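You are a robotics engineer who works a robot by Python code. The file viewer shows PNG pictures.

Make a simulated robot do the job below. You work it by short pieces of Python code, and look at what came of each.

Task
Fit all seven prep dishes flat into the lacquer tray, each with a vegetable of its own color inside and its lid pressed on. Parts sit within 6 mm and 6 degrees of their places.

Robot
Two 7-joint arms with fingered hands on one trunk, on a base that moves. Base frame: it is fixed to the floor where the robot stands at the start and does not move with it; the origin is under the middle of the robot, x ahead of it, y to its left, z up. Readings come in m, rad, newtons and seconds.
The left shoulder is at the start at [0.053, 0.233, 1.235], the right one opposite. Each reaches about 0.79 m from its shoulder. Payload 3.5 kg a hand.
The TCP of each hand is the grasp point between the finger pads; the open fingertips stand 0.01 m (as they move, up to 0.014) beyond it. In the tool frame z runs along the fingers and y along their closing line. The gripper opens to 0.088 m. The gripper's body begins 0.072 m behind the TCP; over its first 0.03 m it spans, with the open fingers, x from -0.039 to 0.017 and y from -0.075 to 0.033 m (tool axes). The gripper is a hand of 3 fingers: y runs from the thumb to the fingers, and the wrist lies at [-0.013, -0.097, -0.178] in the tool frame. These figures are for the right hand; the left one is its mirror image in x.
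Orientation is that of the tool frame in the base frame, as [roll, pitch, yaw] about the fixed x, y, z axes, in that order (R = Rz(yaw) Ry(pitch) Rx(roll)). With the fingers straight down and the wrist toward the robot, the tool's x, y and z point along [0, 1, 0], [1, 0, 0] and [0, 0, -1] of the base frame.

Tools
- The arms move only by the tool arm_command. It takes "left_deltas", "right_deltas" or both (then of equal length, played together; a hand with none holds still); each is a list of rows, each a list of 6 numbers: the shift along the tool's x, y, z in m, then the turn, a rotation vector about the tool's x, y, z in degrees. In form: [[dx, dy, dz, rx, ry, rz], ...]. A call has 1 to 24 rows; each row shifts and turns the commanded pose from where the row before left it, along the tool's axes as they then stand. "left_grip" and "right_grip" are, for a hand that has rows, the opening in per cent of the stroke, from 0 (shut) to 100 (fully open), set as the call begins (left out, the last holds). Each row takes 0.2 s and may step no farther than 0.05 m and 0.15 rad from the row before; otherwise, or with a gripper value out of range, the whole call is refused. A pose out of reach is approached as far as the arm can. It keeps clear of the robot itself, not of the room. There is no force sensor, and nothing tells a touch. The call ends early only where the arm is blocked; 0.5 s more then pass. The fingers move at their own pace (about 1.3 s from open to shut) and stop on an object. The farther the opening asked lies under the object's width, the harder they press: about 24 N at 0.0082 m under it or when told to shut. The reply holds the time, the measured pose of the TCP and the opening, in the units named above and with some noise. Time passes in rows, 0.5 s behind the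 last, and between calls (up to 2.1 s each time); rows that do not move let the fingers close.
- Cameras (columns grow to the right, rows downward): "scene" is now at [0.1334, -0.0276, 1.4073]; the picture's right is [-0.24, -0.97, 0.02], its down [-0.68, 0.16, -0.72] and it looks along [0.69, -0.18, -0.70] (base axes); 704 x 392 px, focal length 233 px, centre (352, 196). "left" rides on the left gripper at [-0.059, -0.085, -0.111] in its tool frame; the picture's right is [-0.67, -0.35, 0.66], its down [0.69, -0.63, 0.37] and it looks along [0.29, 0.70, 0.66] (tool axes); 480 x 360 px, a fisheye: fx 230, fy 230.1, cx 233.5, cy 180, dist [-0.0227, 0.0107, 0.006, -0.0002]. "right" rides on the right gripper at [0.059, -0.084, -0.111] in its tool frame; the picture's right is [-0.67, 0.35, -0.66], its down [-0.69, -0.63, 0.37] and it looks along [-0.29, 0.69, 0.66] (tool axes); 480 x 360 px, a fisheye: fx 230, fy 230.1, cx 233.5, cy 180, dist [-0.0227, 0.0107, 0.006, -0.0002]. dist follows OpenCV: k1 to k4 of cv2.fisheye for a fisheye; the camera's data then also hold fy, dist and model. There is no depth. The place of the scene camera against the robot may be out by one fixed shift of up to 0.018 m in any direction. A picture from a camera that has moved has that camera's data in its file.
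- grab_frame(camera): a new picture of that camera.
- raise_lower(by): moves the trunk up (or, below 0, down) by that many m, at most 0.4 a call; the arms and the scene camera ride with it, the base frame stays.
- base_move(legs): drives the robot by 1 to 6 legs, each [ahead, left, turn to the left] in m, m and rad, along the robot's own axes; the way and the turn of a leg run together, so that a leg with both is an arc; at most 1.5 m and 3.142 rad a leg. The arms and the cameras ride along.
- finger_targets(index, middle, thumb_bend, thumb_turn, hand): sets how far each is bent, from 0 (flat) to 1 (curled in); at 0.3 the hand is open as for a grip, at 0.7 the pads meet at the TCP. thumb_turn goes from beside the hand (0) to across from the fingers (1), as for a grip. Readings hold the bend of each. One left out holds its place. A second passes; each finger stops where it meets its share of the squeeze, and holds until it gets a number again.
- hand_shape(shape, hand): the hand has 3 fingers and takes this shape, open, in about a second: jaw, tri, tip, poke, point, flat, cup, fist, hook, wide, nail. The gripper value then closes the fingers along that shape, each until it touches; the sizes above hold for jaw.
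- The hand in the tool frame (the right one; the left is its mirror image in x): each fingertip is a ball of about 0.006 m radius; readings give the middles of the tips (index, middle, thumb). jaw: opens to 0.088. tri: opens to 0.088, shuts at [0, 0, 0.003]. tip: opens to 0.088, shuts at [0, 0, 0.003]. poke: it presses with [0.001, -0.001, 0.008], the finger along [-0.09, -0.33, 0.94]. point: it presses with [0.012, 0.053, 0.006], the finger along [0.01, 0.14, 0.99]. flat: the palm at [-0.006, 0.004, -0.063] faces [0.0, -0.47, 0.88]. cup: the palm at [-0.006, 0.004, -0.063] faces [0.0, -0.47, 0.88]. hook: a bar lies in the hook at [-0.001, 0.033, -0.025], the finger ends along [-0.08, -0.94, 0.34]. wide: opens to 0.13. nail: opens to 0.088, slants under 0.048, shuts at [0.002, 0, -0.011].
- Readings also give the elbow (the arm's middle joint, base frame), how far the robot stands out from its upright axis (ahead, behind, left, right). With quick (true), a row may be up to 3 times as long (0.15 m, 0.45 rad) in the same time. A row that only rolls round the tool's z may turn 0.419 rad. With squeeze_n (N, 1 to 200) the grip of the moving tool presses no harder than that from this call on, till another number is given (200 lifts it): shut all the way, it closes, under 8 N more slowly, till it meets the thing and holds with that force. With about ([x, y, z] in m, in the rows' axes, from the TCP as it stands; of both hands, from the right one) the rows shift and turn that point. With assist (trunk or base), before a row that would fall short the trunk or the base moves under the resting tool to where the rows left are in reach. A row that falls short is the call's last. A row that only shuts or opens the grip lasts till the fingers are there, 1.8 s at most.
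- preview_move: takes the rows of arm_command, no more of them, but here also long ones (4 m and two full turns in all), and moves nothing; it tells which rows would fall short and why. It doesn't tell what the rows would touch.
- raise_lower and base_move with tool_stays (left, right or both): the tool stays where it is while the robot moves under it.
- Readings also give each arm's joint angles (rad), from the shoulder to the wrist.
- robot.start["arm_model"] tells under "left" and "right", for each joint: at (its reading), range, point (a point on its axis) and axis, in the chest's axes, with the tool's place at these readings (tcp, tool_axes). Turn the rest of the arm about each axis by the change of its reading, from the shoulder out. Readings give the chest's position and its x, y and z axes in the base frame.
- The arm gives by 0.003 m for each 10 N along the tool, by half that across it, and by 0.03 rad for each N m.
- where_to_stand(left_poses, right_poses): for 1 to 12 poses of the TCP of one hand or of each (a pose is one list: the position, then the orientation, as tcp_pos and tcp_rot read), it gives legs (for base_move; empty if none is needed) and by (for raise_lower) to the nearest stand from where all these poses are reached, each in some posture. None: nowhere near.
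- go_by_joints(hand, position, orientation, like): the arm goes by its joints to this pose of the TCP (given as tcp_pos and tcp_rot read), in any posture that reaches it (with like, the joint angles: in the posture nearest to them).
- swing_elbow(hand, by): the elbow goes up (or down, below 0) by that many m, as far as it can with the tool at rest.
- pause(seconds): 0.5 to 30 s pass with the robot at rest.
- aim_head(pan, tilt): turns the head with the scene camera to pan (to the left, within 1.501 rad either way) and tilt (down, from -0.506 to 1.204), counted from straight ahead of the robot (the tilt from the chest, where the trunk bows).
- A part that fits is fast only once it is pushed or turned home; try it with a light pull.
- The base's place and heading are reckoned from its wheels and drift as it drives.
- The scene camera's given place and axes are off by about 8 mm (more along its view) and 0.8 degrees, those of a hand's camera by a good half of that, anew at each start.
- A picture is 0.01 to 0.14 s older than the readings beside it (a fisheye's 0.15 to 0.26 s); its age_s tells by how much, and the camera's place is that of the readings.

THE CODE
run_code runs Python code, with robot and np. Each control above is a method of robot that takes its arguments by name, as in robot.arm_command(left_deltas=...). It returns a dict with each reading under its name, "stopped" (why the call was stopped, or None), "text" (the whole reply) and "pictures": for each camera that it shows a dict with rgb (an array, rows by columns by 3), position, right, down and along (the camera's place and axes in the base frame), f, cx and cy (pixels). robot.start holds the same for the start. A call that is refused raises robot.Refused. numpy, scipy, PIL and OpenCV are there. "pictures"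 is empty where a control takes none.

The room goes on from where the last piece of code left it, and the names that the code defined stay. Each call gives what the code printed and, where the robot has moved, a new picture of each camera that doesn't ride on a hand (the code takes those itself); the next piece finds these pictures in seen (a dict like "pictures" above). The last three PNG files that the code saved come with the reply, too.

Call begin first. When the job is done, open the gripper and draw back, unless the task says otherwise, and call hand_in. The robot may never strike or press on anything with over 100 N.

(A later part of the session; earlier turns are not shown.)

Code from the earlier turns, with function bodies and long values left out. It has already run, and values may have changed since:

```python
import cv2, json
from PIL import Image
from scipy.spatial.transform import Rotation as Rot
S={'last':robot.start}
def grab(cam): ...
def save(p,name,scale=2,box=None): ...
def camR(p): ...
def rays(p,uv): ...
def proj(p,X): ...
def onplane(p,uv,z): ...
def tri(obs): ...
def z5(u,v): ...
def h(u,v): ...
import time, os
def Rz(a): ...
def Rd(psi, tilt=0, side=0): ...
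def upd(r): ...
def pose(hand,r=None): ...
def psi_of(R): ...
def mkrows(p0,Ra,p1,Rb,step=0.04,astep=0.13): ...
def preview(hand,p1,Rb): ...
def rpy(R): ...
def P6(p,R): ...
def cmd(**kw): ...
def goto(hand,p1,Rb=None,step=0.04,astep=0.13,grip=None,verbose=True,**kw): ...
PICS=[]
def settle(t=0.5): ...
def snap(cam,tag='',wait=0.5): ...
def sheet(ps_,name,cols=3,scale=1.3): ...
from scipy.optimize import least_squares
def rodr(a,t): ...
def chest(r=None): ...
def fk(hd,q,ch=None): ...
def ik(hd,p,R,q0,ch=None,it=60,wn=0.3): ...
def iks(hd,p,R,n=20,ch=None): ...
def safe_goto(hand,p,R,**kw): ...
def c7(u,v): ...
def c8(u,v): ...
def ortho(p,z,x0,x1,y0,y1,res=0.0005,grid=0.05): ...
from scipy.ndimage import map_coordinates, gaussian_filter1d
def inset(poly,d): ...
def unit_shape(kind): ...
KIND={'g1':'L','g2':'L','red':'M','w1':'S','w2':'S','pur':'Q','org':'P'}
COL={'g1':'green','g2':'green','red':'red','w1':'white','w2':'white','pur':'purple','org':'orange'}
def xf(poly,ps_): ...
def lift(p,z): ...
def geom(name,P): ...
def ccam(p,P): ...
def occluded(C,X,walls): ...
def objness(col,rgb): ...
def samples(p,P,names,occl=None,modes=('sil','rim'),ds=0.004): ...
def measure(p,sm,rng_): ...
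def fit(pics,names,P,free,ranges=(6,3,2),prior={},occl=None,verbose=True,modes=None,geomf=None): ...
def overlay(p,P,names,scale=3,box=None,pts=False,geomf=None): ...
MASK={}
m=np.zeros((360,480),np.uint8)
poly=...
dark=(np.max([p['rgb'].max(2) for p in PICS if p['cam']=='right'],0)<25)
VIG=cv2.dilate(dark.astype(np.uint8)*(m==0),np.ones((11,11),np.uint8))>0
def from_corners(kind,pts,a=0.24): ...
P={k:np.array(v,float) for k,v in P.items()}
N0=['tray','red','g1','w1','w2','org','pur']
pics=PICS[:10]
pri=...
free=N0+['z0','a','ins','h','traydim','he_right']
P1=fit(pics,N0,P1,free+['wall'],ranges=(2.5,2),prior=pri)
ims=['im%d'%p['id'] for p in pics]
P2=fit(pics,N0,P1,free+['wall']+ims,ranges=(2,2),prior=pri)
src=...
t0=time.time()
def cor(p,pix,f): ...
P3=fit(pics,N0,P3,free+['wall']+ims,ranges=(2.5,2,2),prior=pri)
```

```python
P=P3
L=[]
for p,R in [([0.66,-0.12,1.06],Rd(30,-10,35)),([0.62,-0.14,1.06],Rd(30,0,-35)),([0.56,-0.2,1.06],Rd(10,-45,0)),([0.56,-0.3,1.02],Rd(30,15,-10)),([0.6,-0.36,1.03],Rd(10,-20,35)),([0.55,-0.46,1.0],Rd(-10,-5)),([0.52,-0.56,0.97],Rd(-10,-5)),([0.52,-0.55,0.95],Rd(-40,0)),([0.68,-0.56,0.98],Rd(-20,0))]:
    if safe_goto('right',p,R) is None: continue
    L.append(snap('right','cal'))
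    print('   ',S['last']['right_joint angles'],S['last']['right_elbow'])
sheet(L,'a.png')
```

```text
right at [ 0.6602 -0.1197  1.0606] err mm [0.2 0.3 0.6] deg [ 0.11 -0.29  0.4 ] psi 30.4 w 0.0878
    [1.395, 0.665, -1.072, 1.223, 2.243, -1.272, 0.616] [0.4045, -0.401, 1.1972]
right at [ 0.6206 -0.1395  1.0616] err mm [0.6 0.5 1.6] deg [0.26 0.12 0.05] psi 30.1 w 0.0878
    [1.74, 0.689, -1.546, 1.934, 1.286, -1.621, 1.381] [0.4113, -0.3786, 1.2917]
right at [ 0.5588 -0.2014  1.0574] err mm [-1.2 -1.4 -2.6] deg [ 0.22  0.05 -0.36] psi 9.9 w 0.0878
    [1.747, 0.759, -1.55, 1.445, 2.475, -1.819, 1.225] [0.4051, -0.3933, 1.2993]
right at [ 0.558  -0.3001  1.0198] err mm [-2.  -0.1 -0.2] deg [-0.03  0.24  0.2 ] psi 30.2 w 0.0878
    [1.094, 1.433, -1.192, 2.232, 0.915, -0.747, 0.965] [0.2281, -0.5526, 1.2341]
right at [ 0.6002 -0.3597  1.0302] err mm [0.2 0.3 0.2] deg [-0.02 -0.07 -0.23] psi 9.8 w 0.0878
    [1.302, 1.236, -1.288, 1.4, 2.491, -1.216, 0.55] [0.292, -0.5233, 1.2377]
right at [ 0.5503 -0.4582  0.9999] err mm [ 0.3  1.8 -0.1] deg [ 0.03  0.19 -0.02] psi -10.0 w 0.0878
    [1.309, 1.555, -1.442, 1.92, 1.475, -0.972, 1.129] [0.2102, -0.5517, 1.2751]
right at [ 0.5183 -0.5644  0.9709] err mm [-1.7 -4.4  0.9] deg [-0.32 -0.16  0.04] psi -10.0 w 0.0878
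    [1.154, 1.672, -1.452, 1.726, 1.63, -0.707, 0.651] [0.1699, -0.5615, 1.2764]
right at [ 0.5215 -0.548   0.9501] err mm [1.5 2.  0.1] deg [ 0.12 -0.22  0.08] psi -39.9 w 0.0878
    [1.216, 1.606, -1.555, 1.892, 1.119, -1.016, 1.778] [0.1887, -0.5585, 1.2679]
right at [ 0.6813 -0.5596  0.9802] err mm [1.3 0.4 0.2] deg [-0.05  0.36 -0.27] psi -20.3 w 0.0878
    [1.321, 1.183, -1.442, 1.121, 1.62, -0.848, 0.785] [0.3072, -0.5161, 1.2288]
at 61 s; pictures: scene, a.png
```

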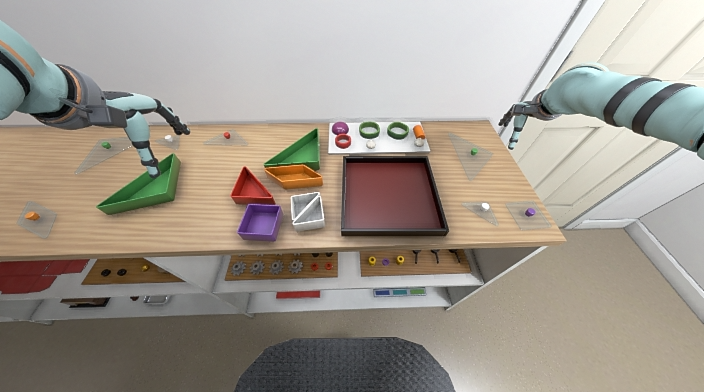

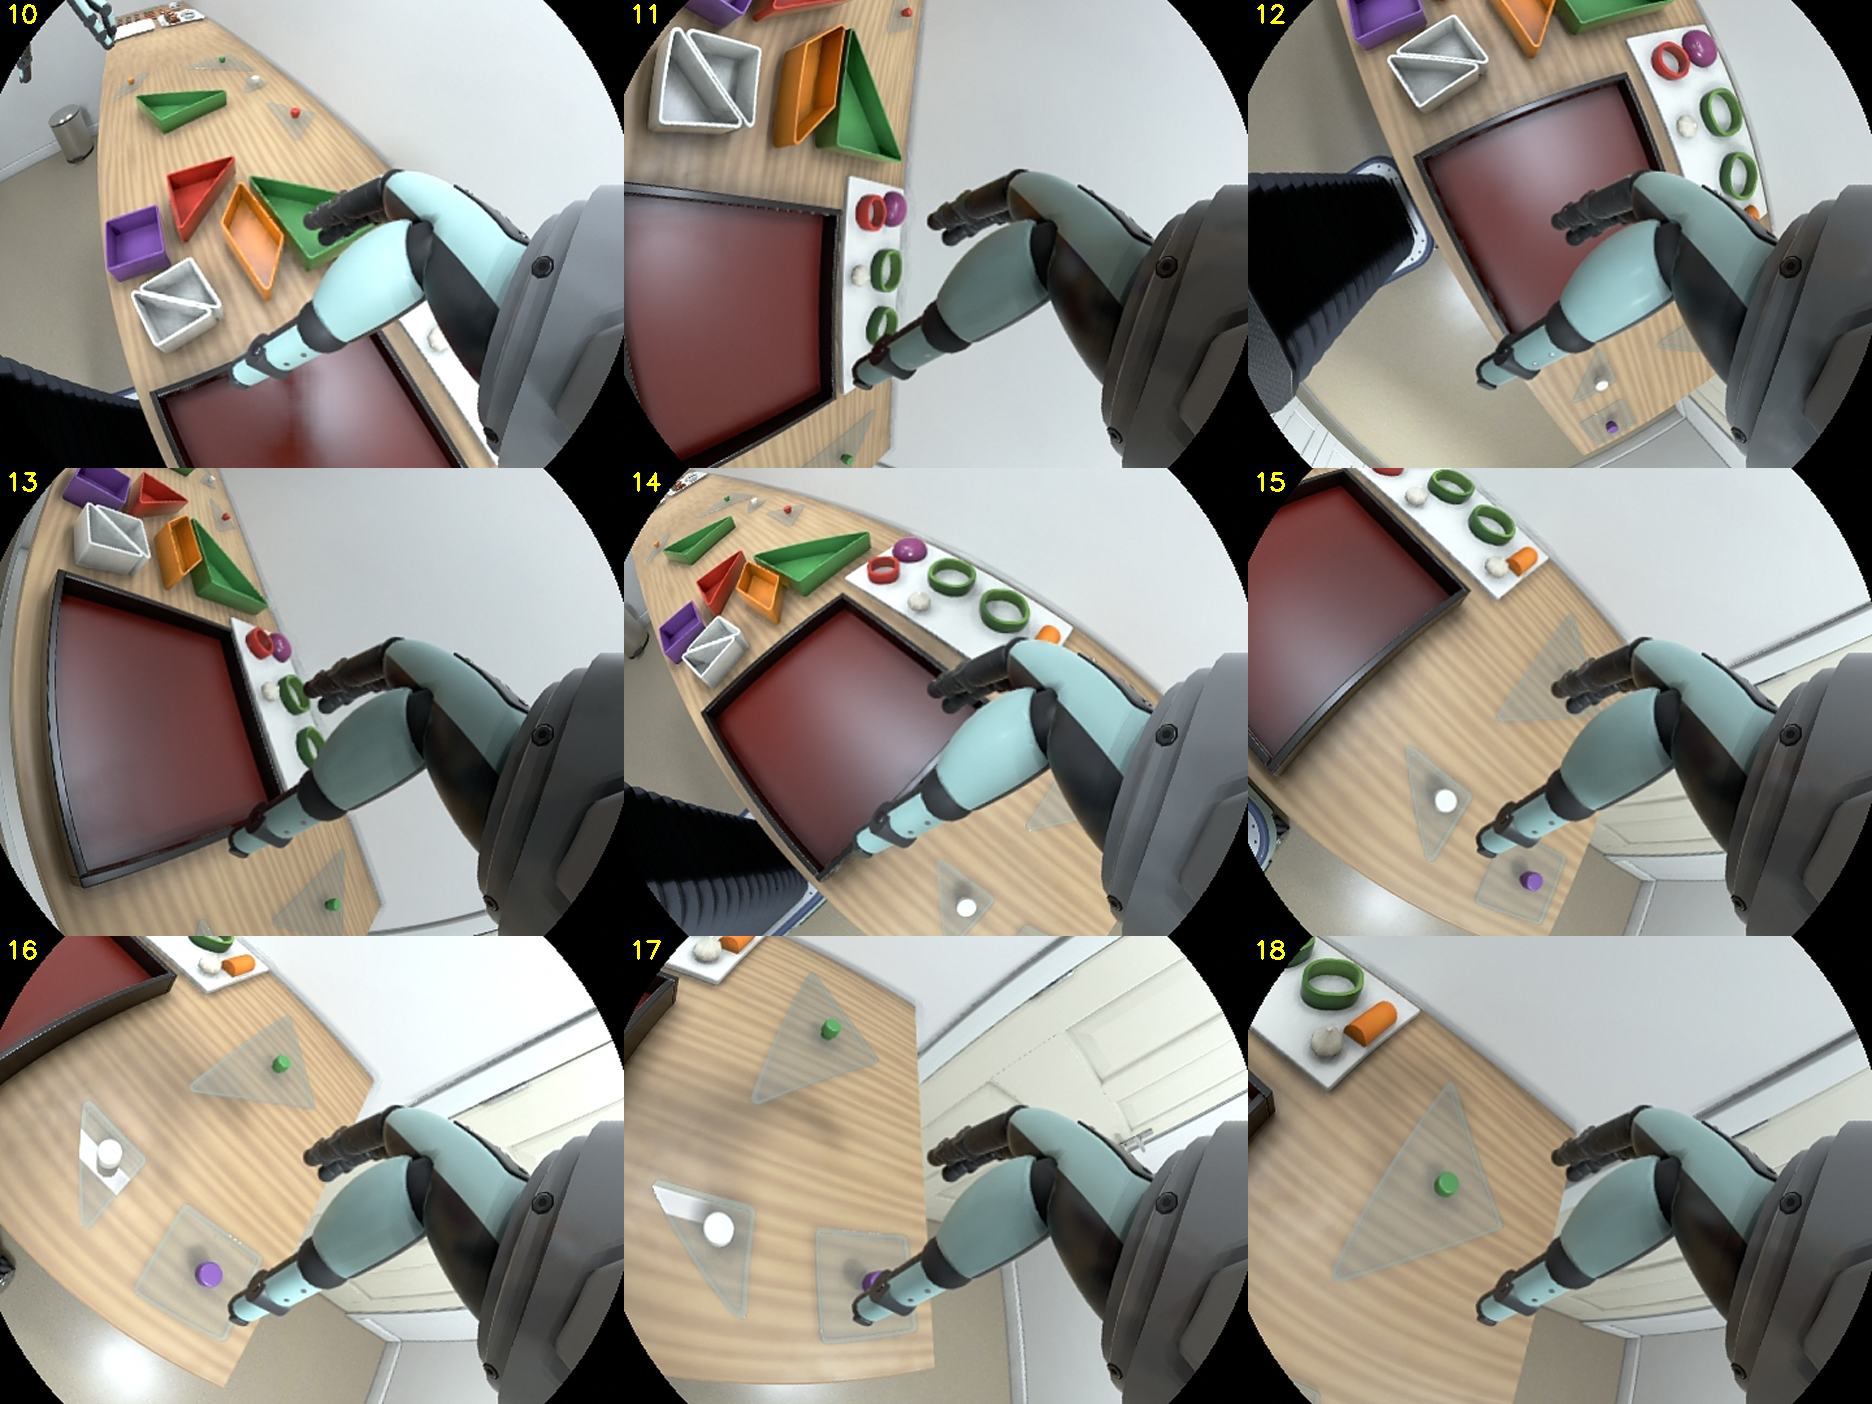

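```python
t0=time.time()
pics=PICS[:16]; ims=['im%d'%p['id'] for p in pics]
for k in ims: pri[k]=(np.zeros(6),np.array([.0005]*3+[.001]*3))
P4=fit(pics,N0,P,free,ranges=(4,2.5),prior=pri) if False else P
P4={k:v for k,v in P.items() if not k.startswith('im')}
P4=fit(pics,N0,P4,['z0','he_right']+N0,ranges=(4,2.5),prior=pri); print(P4['z0'],P4['he_right'])
P4=fit(pics,N0,P4,free+['wall']+ims,ranges=(2,2),prior=pri)
for k in free+['wall']+ims: print(k,P4[k],S['sd'][k])
print(time.time()-t0)
save(PICS[16],'a.png',6,(40,100,240,330)); save(PICS[17],'b.png',6,(0,10,240,330))
```

```text
range 4 n [179, 177, 90, 272, 440, 358, 408, 367, 323, 302, 341, 306, 198, 320, 382, 60] med [0.2, 0.34, 0.1, 0.36, 0.29, 0.31, 0.43, 0.71, 0.86, 0.57, 0.31, 0.98, 0.48, 0.4, 0.25, 0.62]
range 2.5 n [333, 350, 177, 578, 932, 770, 874, 805, 687, 680, 728, 631, 446, 782, 926, 101] med [0.26, 0.18, 0.17, 0.34, 0.26, 0.36, 0.52, 0.69, 0.82, 0.4, 0.33, 1.04, 0.32, 0.41, 0.27, 0.15]
[0.8617] [ 0.0038  0.0039  0.0019  0.0072 -0.0047  0.0027]
range 2 n [333, 354, 176, 568, 926, 773, 884, 801, 665, 681, 728, 624, 439, 771, 893, 96] med [0.18, 0.12, 0.12, 0.15, 0.2, 0.25, 0.24, 0.24, 0.23, 0.23, 0.22, 0.21, 0.18, 0.25, 0.19, 0.12]
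range 2 n [333, 352, 174, 567, 934, 772, 885, 799, 701, 681, 725, 640, 437, 855, 885, 102] med [0.18, 0.12, 0.13, 0.15, 0.2, 0.25, 0.23, 0.24, 0.23, 0.2, 0.23, 0.2, 0.19, 0.23, 0.18, 0.13]
tray [ 0.6225 -0.2252 -0.1739] [0.0003 0.0003 0.0012]
red [ 0.6928  0.1451 -1.786 ] [0.0004 0.0006 0.0027]
g1 [ 0.8113  0.0043 -0.0748] [0.0005 0.0005 0.002 ]
w1 [ 0.6113  0.0094 -3.1216] [0.0003 0.0004 0.0035]
w2 [ 0.578  -0.0129  0.0116] [0.0003 0.0004 0.0032]
org [ 0.7196  0.0296 -1.6182] [0.0004 0.0005 0.0019]
pur [ 0.5815  0.1116 -0.2361] [0.0004 0.0005 0.0052]
z0 [0.8619] [0.0006]
a [0.235] [0.001]
ins [0.0008] [0.0002]
h [0.035] [0.0002]
traydim [0.2573 0.0073 0.0266 0.004 ] [0.0003 0.0001 0.0004 0.0001]
he_right [ 0.003   0.0033  0.0007  0.0066 -0.0011  0.0026] [0.0004 0.0004 0.0005 0.0009 0.0007 0.0009]
wall [0.0017] [0.0002]
im0 [-0.0003  0.0002  0.0002  0.0004 -0.0001  0.0009] [0.0004 0.0004 0.0004 0.0008 0.0008 0.0008]
im1 [ 0.     -0.0001  0.0002  0.0001 -0.0004  0.0003] [0.0003 0.0003 0.0003 0.0008 0.0008 0.0007]
im2 [-0.0001  0.0001  0.0004  0.0003 -0.0001 -0.0003] [0.0004 0.0004 0.0003 0.0009 0.0009 0.0009]
im3 [ 0.0007 -0.0004 -0.0001 -0.0006 -0.0004 -0.0005] [0.0003 0.0003 0.0003 0.0008 0.0008 0.0007]
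im4 [ 0.0002 -0.0003 -0.0002 -0.0004 -0.0001 -0.0007] [0.0003 0.0003 0.0003 0.0007 0.0008 0.0007]
im5 [-0.0003 -0.0002 -0.     -0.0002  0.0007 -0.0008] [0.0004 0.0004 0.0003 0.0008 0.0009 0.0007]
im6 [ 0.0006 -0.0003 -0.0004 -0.0006 -0.0009 -0.0003] [0.0003 0.0003 0.0003 0.0008 0.0008 0.0007]
im7 [-0.0008 -0.0002  0.0002 -0.0006  0.0005  0.0003] [0.0003 0.0003 0.0003 0.0008 0.0009 0.0007]
im8 [ 0.0011  0.0011  0.      0.0002 -0.0012  0.0009] [0.0003 0.0003 0.0003 0.0008 0.0008 0.0008]
im9 [ 0.0006  0.0002  0.0003  0.0002 -0.0009 -0.0001] [0.0003 0.0003 0.0003 0.0008 0.0009 0.0008]
im10 [-0.0003  0.0004  0.0001  0.0001  0.0005  0.0001] [0.0003 0.0004 0.0004 0.0008 0.0008 0.0007]
im11 [-0.0008 -0.0008 -0.0008  0.      0.0007 -0.0006] [0.0003 0.0003 0.0003 0.0008 0.0008 0.0008]
im12 [-0.0002 -0.0003 -0.0006 -0.0005  0.0008 -0.0003] [0.0004 0.0003 0.0004 0.0008 0.0009 0.0008]
im13 [-0.0004  0.0001  0.0003  0.0004 -0.0003  0.0006] [0.0004 0.0003 0.0003 0.0007 0.0008 0.0007]
im14 [-0.0001  0.0001  0.0004  0.0008  0.0001  0.0009] [0.0003 0.0004 0.0004 0.0007 0.0008 0.0007]
im15 [ 0.0001  0.0004  0.0001  0.0004 -0.0002  0.0001] [0.0004 0.0004 0.0004 0.0009 0.0009 0.0009]
60.74686789512634
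at 61 s; pictures: a.png, b.png
```

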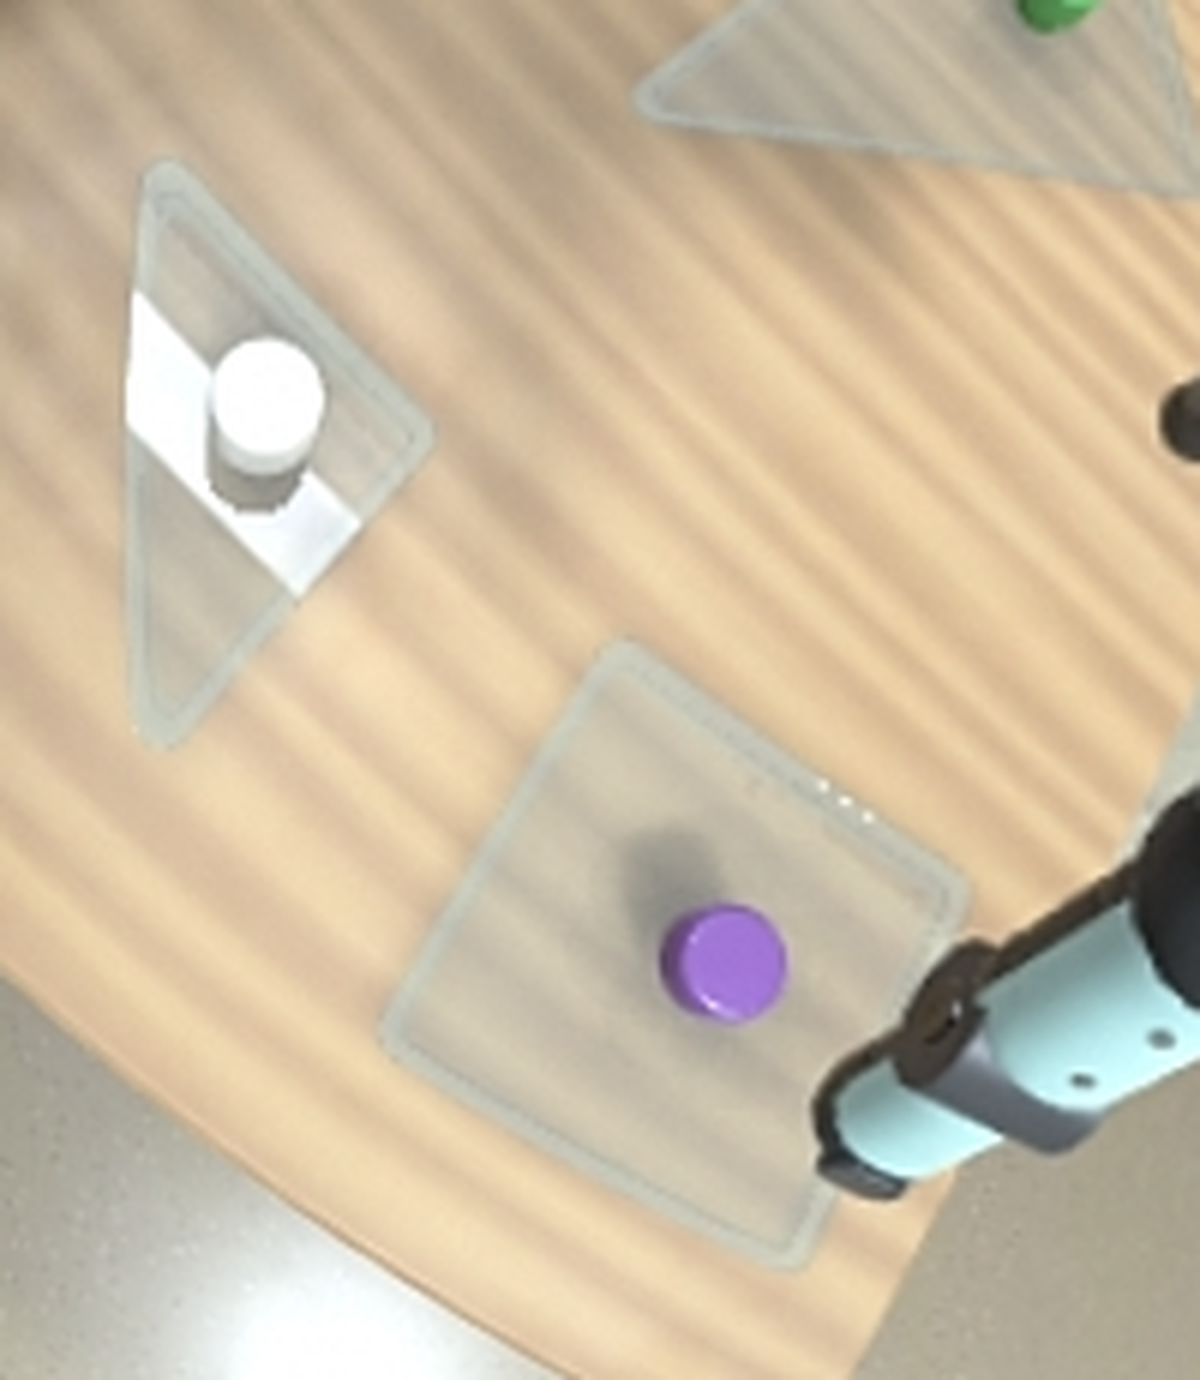

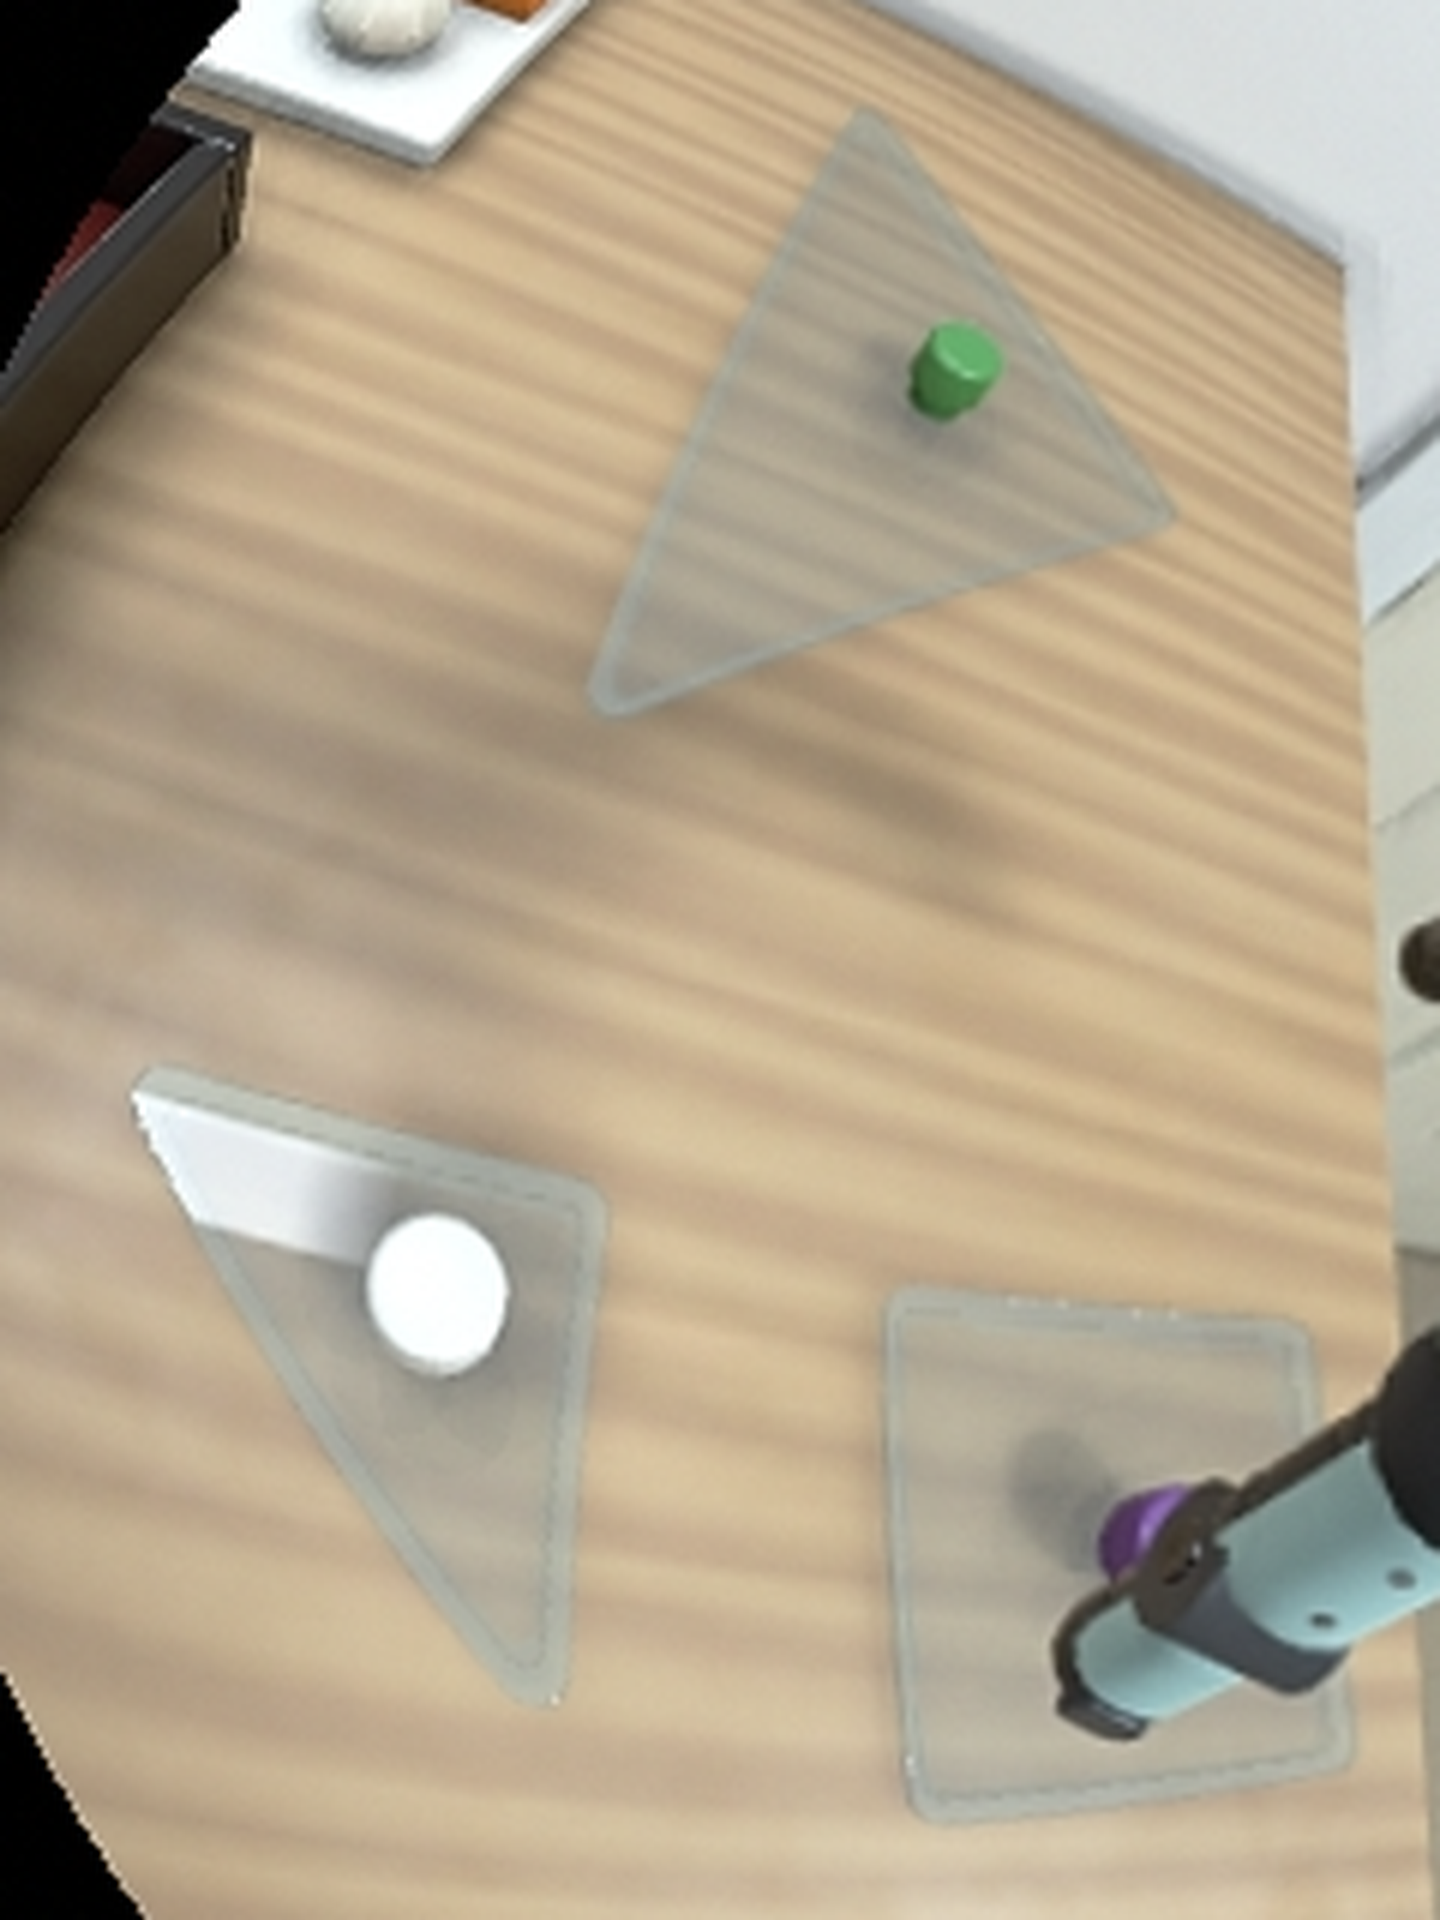

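```python
P=P4
def cc(p): return ccam(p,P)
def f16(u,v): return (40+u/6-.5,100+v/6-.5)
def f17(u,v): return (u/6-.5,10+v/6-.5)
def cor(p,pix,f,z=0.866): return onplane(cc(p),[f(*u) for u in pix],z)[:,:2]
P['lid_w1']=from_corners('S',cor(PICS[16],[(440,435),(155,120),(135,790)],f16))
P['lid_pur']=from_corners('Q',cor(PICS[17],[(885,1288),(912,1830),(1362,1770),(1308,1320)],f17))
P['lid_g1']=from_corners('L',cor(PICS[17],[(1185,520),(862,85),(570,740)],f17))
LN=['lid_w1','lid_pur','lid_g1']
for k in LN: P[k+'_z']=np.array([0.003])
P['lidt']=np.array([0.002])
lp=[PICS[i] for i in(0,1,2,3,14,15,16,17,18)]
P5=fit(lp,LN,P,LN,ranges=(6,4,3),prior=pri,occl=[])
P5=fit(lp,LN,P5,LN+['lidins','lidt']+[k+'_z' for k in LN]+['im16','im17','im18'],ranges=(2,2),prior=dict(pri,im16=pri['im0'],im17=pri['im0'],im18=pri['im0']),occl=[])
for k in LN+['lidins','lidt']+[k+'_z' for k in LN]+['im16','im17','im18']: print(k,P5[k],S['sd'][k])
Image.fromarray(overlay(PICS[17],P5,LN,5,(0,10,240,330),pts=True)).save('a.png')
from skimage import measure as skm
```

```text
range 6 n [146, 82, 121, 150, 59, 176, 218, 219, 122] med [0.59, 1.0, 0.69, 0.56, 0.49, 0.55, 0.41, 0.73, 0.95]
range 4 n [150, 84, 119, 151, 63, 177, 218, 219, 122] med [0.52, 0.98, 0.68, 0.47, 0.48, 0.26, 0.27, 0.4, 0.93]
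range 3 n [150, 85, 119, 151, 63, 177, 215, 219, 122] med [0.49, 0.95, 0.67, 0.47, 0.49, 0.25, 0.28, 0.34, 0.91]
range 2 n [151, 85, 119, 151, 63, 165, 204, 205, 122] med [0.12, 0.31, 0.14, 0.08, 0.15, 0.2, 0.12, 0.08, 0.11]
range 2 n [150, 86, 123, 156, 65, 184, 224, 224, 126] med [0.16, 0.33, 0.18, 0.07, 0.18, 0.21, 0.11, 0.12, 0.1]
lid_w1 [ 0.5265 -0.4534  1.4252] [0.0002 0.0002 0.0037]
lid_pur [ 0.4937 -0.5654  3.0693] [0.0002 0.0004 0.0064]
lid_g1 [ 0.7336 -0.5255  0.6426] [0.0004 0.0003 0.0014]
lidins [-0.] [0.0001]
lidt [0.0035] [0.0005]
lid_w1_z [0.0013] [0.0006]
lid_pur_z [0.0011] [0.0006]
lid_g1_z [0.0012] [0.0004]
im16 [ 0.0003 -0.0001  0.0004 -0.0002 -0.0007  0.0002] [0.0003 0.0003 0.0004 0.0009 0.0008 0.0008]
im17 [ 0.0004 -0.0001 -0.0003  0.0002 -0.0001  0.0003] [0.0003 0.0003 0.0003 0.0009 0.0009 0.0008]
im18 [-0.0001 -0.0008  0.0002 -0.0008  0.     -0.0003] [0.0003 0.0003 0.0004 0.0009 0.0009 0.0009]
Traceback (most recent call last):
  File "code18", line 18, in <module>
    from skimage import measure as skm
ModuleNotFoundError: No module named 'skimage'
at 61 s; pictures: a.png
```

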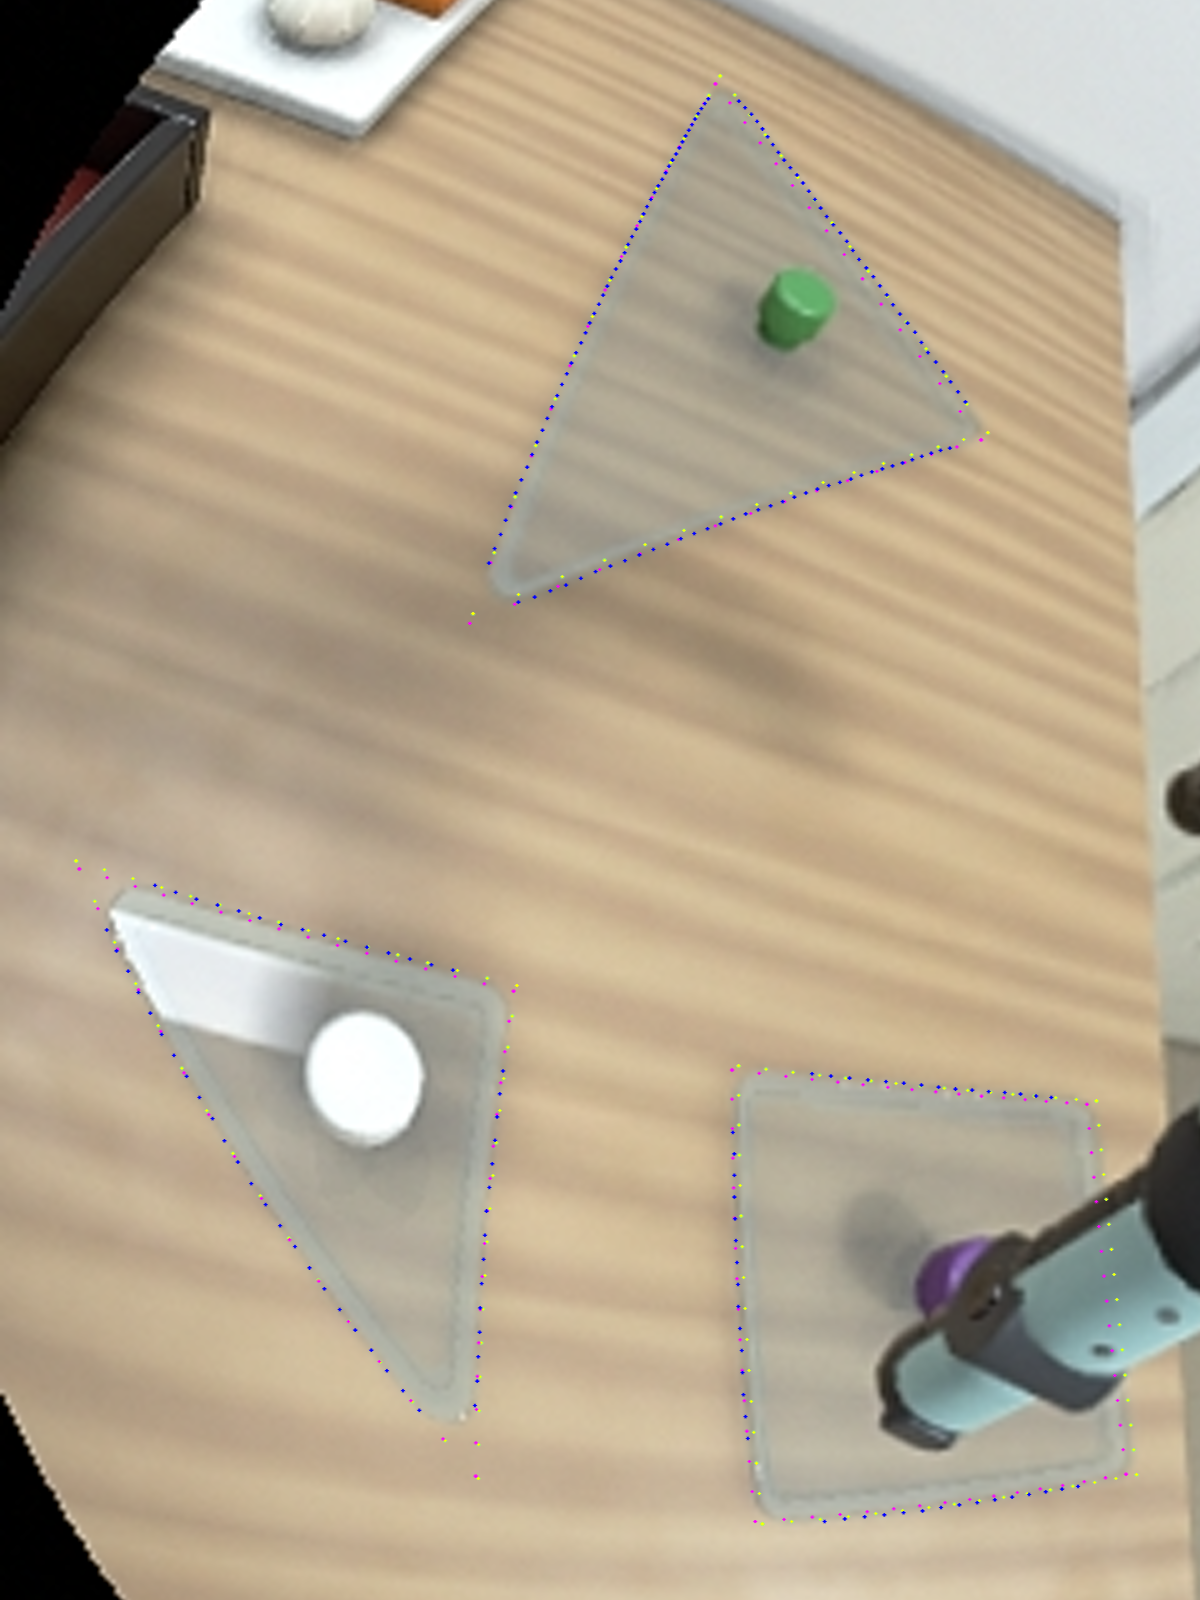

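```python
P=P5
def blob_contour(p,col,X,rad,thr=0.5):
    q=cc(p); uv=proj(q,X)[0]; d=np.linalg.norm(X-q['position']); r=int(rad/d*260)+4
    x0,y0=int(uv[0])-r,int(uv[1])-r
    if x0<0 or y0<0 or x0+2*r>=p['rgb'].shape[1] or y0+2*r>=p['rgb'].shape[0]: return None
    sub=cv2.resize(p['rgb'][y0:y0+2*r+1,x0:x0+2*r+1],None,fx=4,fy=4,interpolation=cv2.INTER_CUBIC).astype(np.float32)
    if col=='knobwhite': ob=(sub.min(2)>205).astype(float)
    else: ob=objness(col,sub)
    n,lab=cv2.connectedComponents((ob>thr).astype(np.uint8))
    if n<2: return None
    c=lab[int((uv[1]-y0)*4),int((uv[0]-x0)*4)]
    if c==0: c=1+np.argmax([(lab==i).sum() for i in range(1,n)])
    cs,_=cv2.findContours((lab==c).astype(np.uint8),cv2.RETR_EXTERNAL,cv2.CHAIN_APPROX_NONE)
    pts=(cs[0][::3,0]+.5)/4-.5+[x0,y0]
    mk=p.get('mask',MASK.get(p['cam']))
    if mk is not None: pts=pts[~mk[pts[:,1].astype(int),pts[:,0].astype(int)]]
    return pts if len(pts)>5 else None
def cyl_res(q,pts,x,y,z1,z2,r):
    d=rays(q,pts); C=q['position']
    t=((x-C[0])*d[:,0]+(y-C[1])*d[:,1])/(d[:,0]**2+d[:,1]**2+1e-12)
    t=np.clip(t,(z2-C[2])/d[:,2],(z1-C[2])/d[:,2]); X=C+t[:,None]*d
    return np.hypot(X[:,0]-x,X[:,1]-y)-r
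def fit_cyl(pics,col,x0,rad=0.018,fix=(),thr=.5):
    x0=np.array(x0,float); ob=[(cc(p),blob_contour(p,col,np.array([x0[0],x0[1],(x0[2]+x0[3])/2]),rad,thr)) for p in pics]; ob=[o for o in ob if o[1] is not None]
    fr=[i for i in range(5) if i not in fix]
    def f(v):
        x=x0.copy(); x[fr]=v; return np.concatenate([cyl_res(q,pts,*x) for q,pts in ob])
    s=least_squares(f,x0[fr],loss='cauchy',f_scale=0.0007,x_scale=1e-3); x=x0.copy(); x[fr]=s.x
    return x,len(ob),np.median(abs(s.fun))
for k,col in(('lid_pur','purple'),('lid_g1','green'),('lid_w1','knobwhite')):
    x,n,e=fit_cyl(lp,col,[*P[k][:2],0.867,0.887,0.009]); print(k,x,n,e,'local',(x[:2]-P[k][:2])@np.array([[np.cos(P[k][2]),-np.sin(P[k][2])],[np.sin(P[k][2]),np.cos(P[k][2])]]))
ims_=[ortho(cc(PICS[i]),z,0.75,0.96,-0.43,-0.07,0.0004,0.02) for i,z in((1,.89),(2,.89),(14,.89),(18,.89),(4,.89),(9,.89))]
sheet(ims_,'a.png',2,1)
```

```text
lid_pur [ 0.4937 -0.5659  0.8705  0.8825  0.0091] 5 0.00041189382124651695 local [-0.0001  0.0005]
lid_g1 [ 0.7324 -0.5353  0.8687  0.8837  0.0094] 5 0.0004720912741068379 local [-0.0067 -0.0071]
lid_w1 [ 0.529  -0.4576  0.8816  0.8813  0.0092] 7 0.0004950321992359223 local [-0.0038 -0.0031]
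at 61 s; pictures: a.png
```

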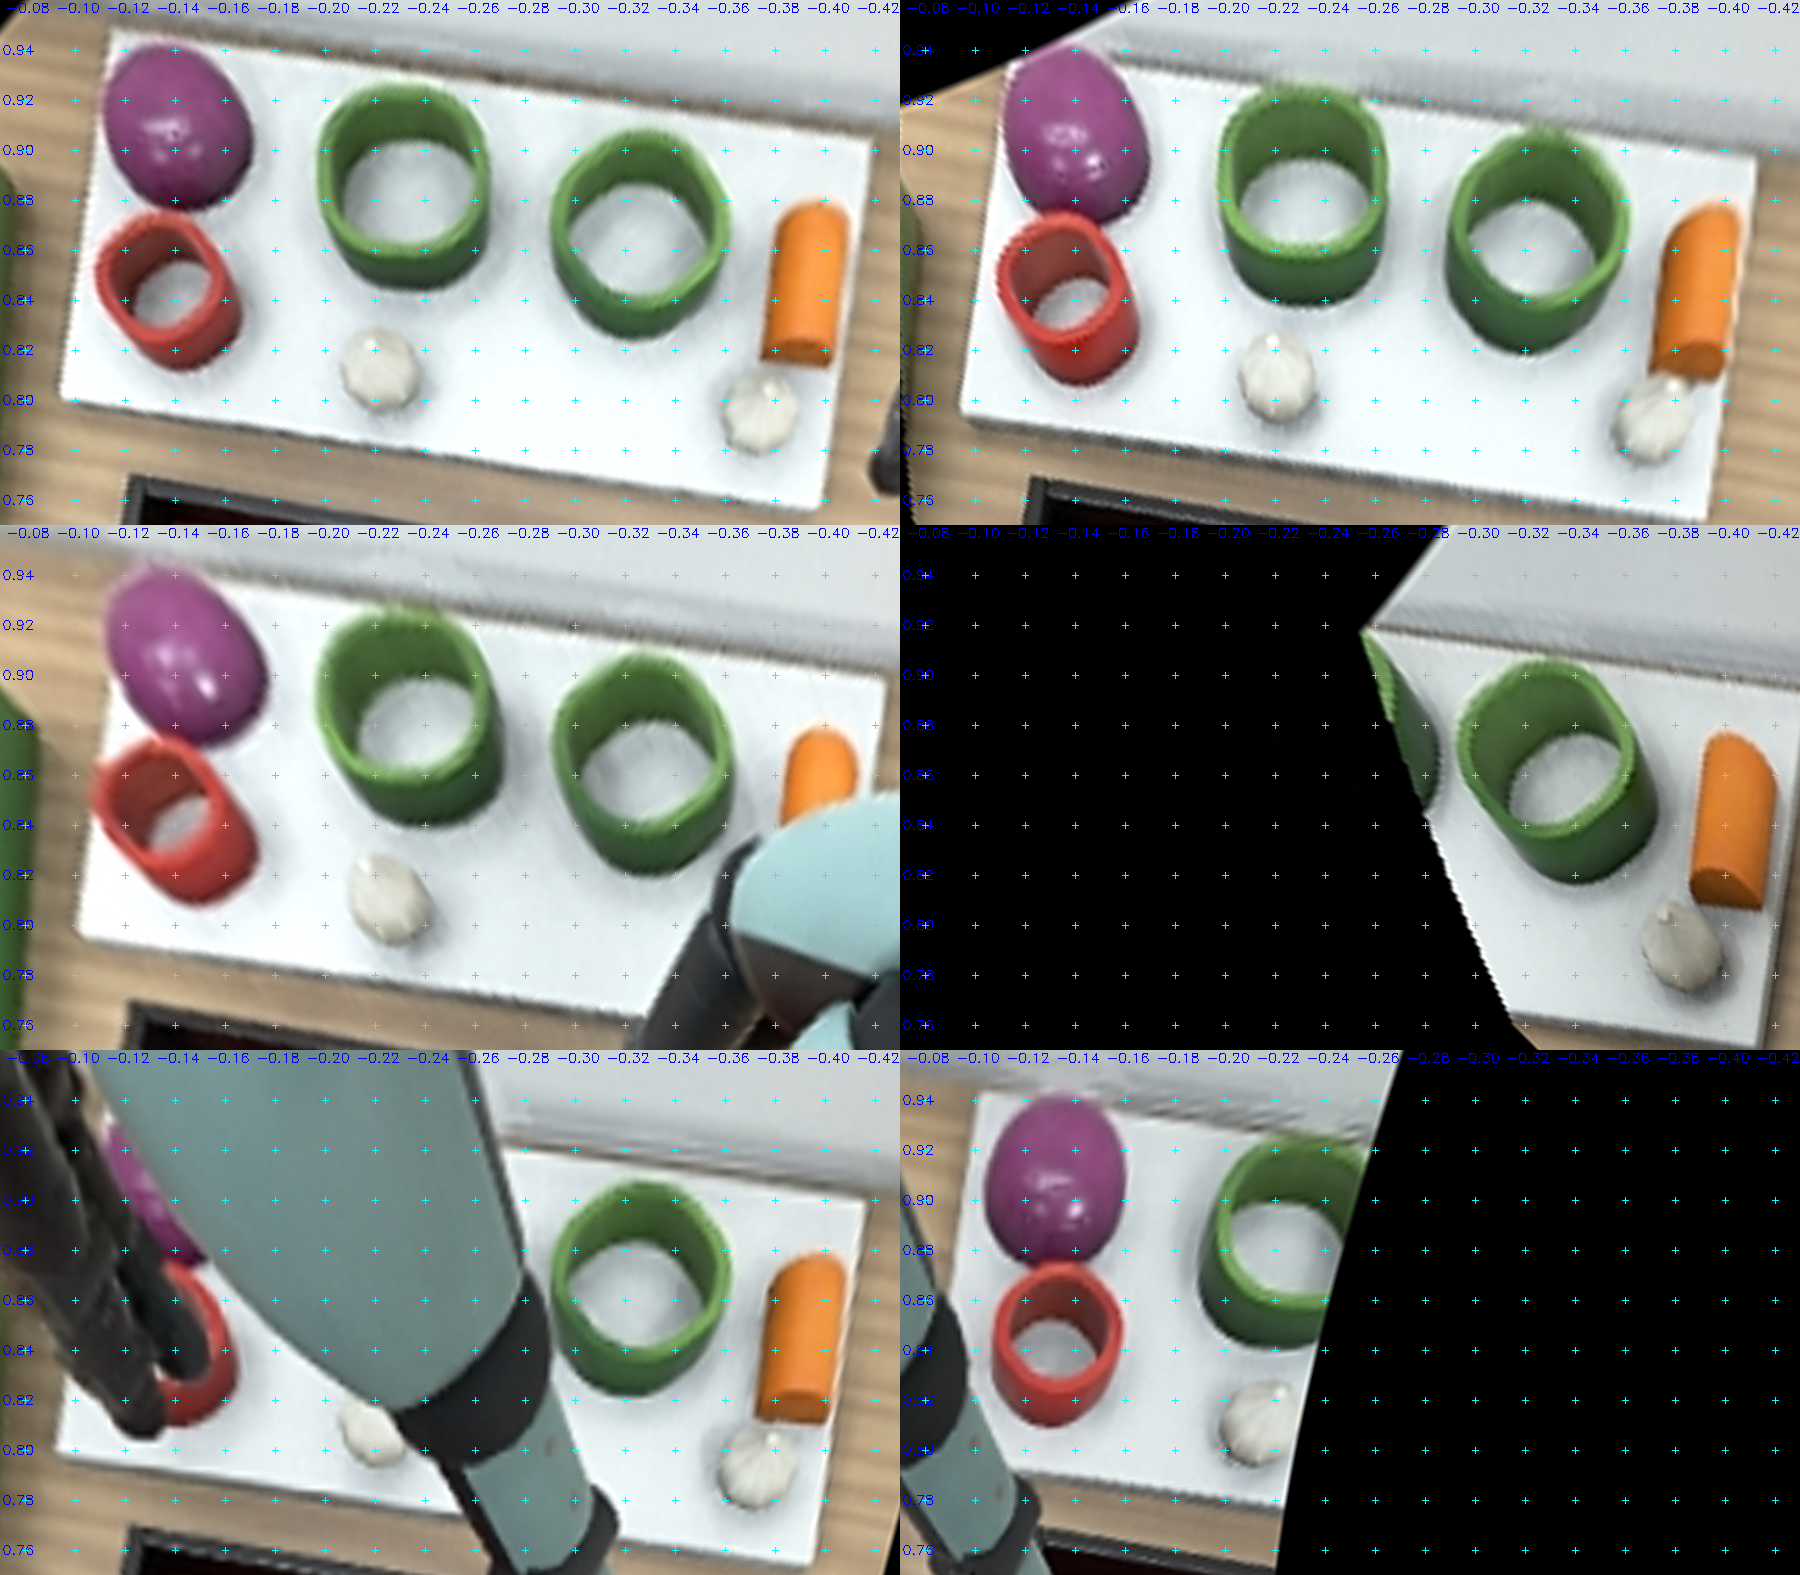

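```python
goto('right',[0.6,-0.45,1.1],Rd(10))
safe_goto('right',[0.56,-0.2,1.2],Rd(80))
safe_goto('right',[0.50,-0.10,1.3],Rd(80))
print(S['last']['right_joint angles'])
upd(robot.aim_head(pan=0,tilt=0.15))
def grip(hand,g,n=1,**kw):
    r=cmd(**{hand+'_deltas':[[0]*6]*n,hand+'_grip':g},**kw); return r
HP=[]
for g in (100,65,38,20,0):
    r=grip('right',g); p=snap('scene','hand%d'%g); p['tcp']=pose('right'); HP.append(p); snap('right','hand%d'%g,0)
    print(g,S['last']['right_gripper_width'],S['last']['right_bend'],S['last']['right_fingertips'])
def sideview(p,res=0.0004):
    tp,tR=p['tcp']; ys=np.arange(0.08,-0.12,-res); zs=np.arange(-0.14,0.02,res)
    Z,Y=np.meshgrid(zs,ys,indexing='ij'); X=np.stack([0*Y.ravel(),Y.ravel(),Z.ravel()],1)@tR.T+tp
    uv=proj(p,X).astype(np.float32).reshape(*Y.shape,2); im=cv2.remap(p['rgb'],uv[...,0],uv[...,1],cv2.INTER_CUBIC)
    for z in np.arange(-.14,.021,.01):
        for y in np.arange(-.12,.081,.01): cv2.circle(im,(int(round((0.08-y)/res)),int(round((z+.14)/res))),1,(255,0,0),-1)
    for t in p['state']['right_fingertips']: cv2.circle(im,(int((0.08-t[1])/res),int((t[2]+.14)/res)),int(.006/res),(255,255,0),1)
    return im
sheet([sideview(p) for p in HP],'a.png',3,1.2)
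```

```text
right at [ 0.5972 -0.4506  1.1012] err mm [-2.8 -0.6  1.2] deg [-0.05 -0.04  0.04] psi 10.0 w 0.0878
right at [ 0.5597 -0.199   1.2009] err mm [-0.3  1.   0.9] deg [-0.06  0.19  0.17] psi 80.2 w 0.0878
right at [ 0.5006 -0.0996  1.2994] err mm [ 0.6  0.4 -0.6] deg [0.18 0.14 0.11] psi 80.1 w 0.0878
[1.977, 0.976, -1.126, 1.684, 2.707, -1.496, 0.133]
100 0.0878 [0.3, 0.3, 0.3, 0.97] [[0.0047, 0.0485, 0.0022], [-0.0091, 0.0499, 0.0034], [-0.0005, -0.0502, 0.0008]]
65 0.0568 [0.44, 0.44, 0.44, 0.99] [[0.0052, 0.034, 0.0031], [-0.0091, 0.0338, 0.0033], [0.0001, -0.0353, 0.0021]]
38 0.0348 [0.55, 0.55, 0.53, 1.0] [[0.0048, 0.021, 0.0022], [-0.0091, 0.023, 0.0027], [0.0, -0.0231, 0.0018]]
20 0.0163 [0.61, 0.61, 0.62, 1.0] [[0.005, 0.0154, 0.0034], [-0.0098, 0.015, 0.0042], [0.0, -0.0158, 0.0027]]
0 0.0 [0.72, 0.72, 0.74, 1.0] [[0.0053, -0.0019, 0.0015], [-0.0103, -0.0002, 0.0024], [-0.0021, 0.0007, -0.0006]]
at 77 s; pictures: scene, a.png
```

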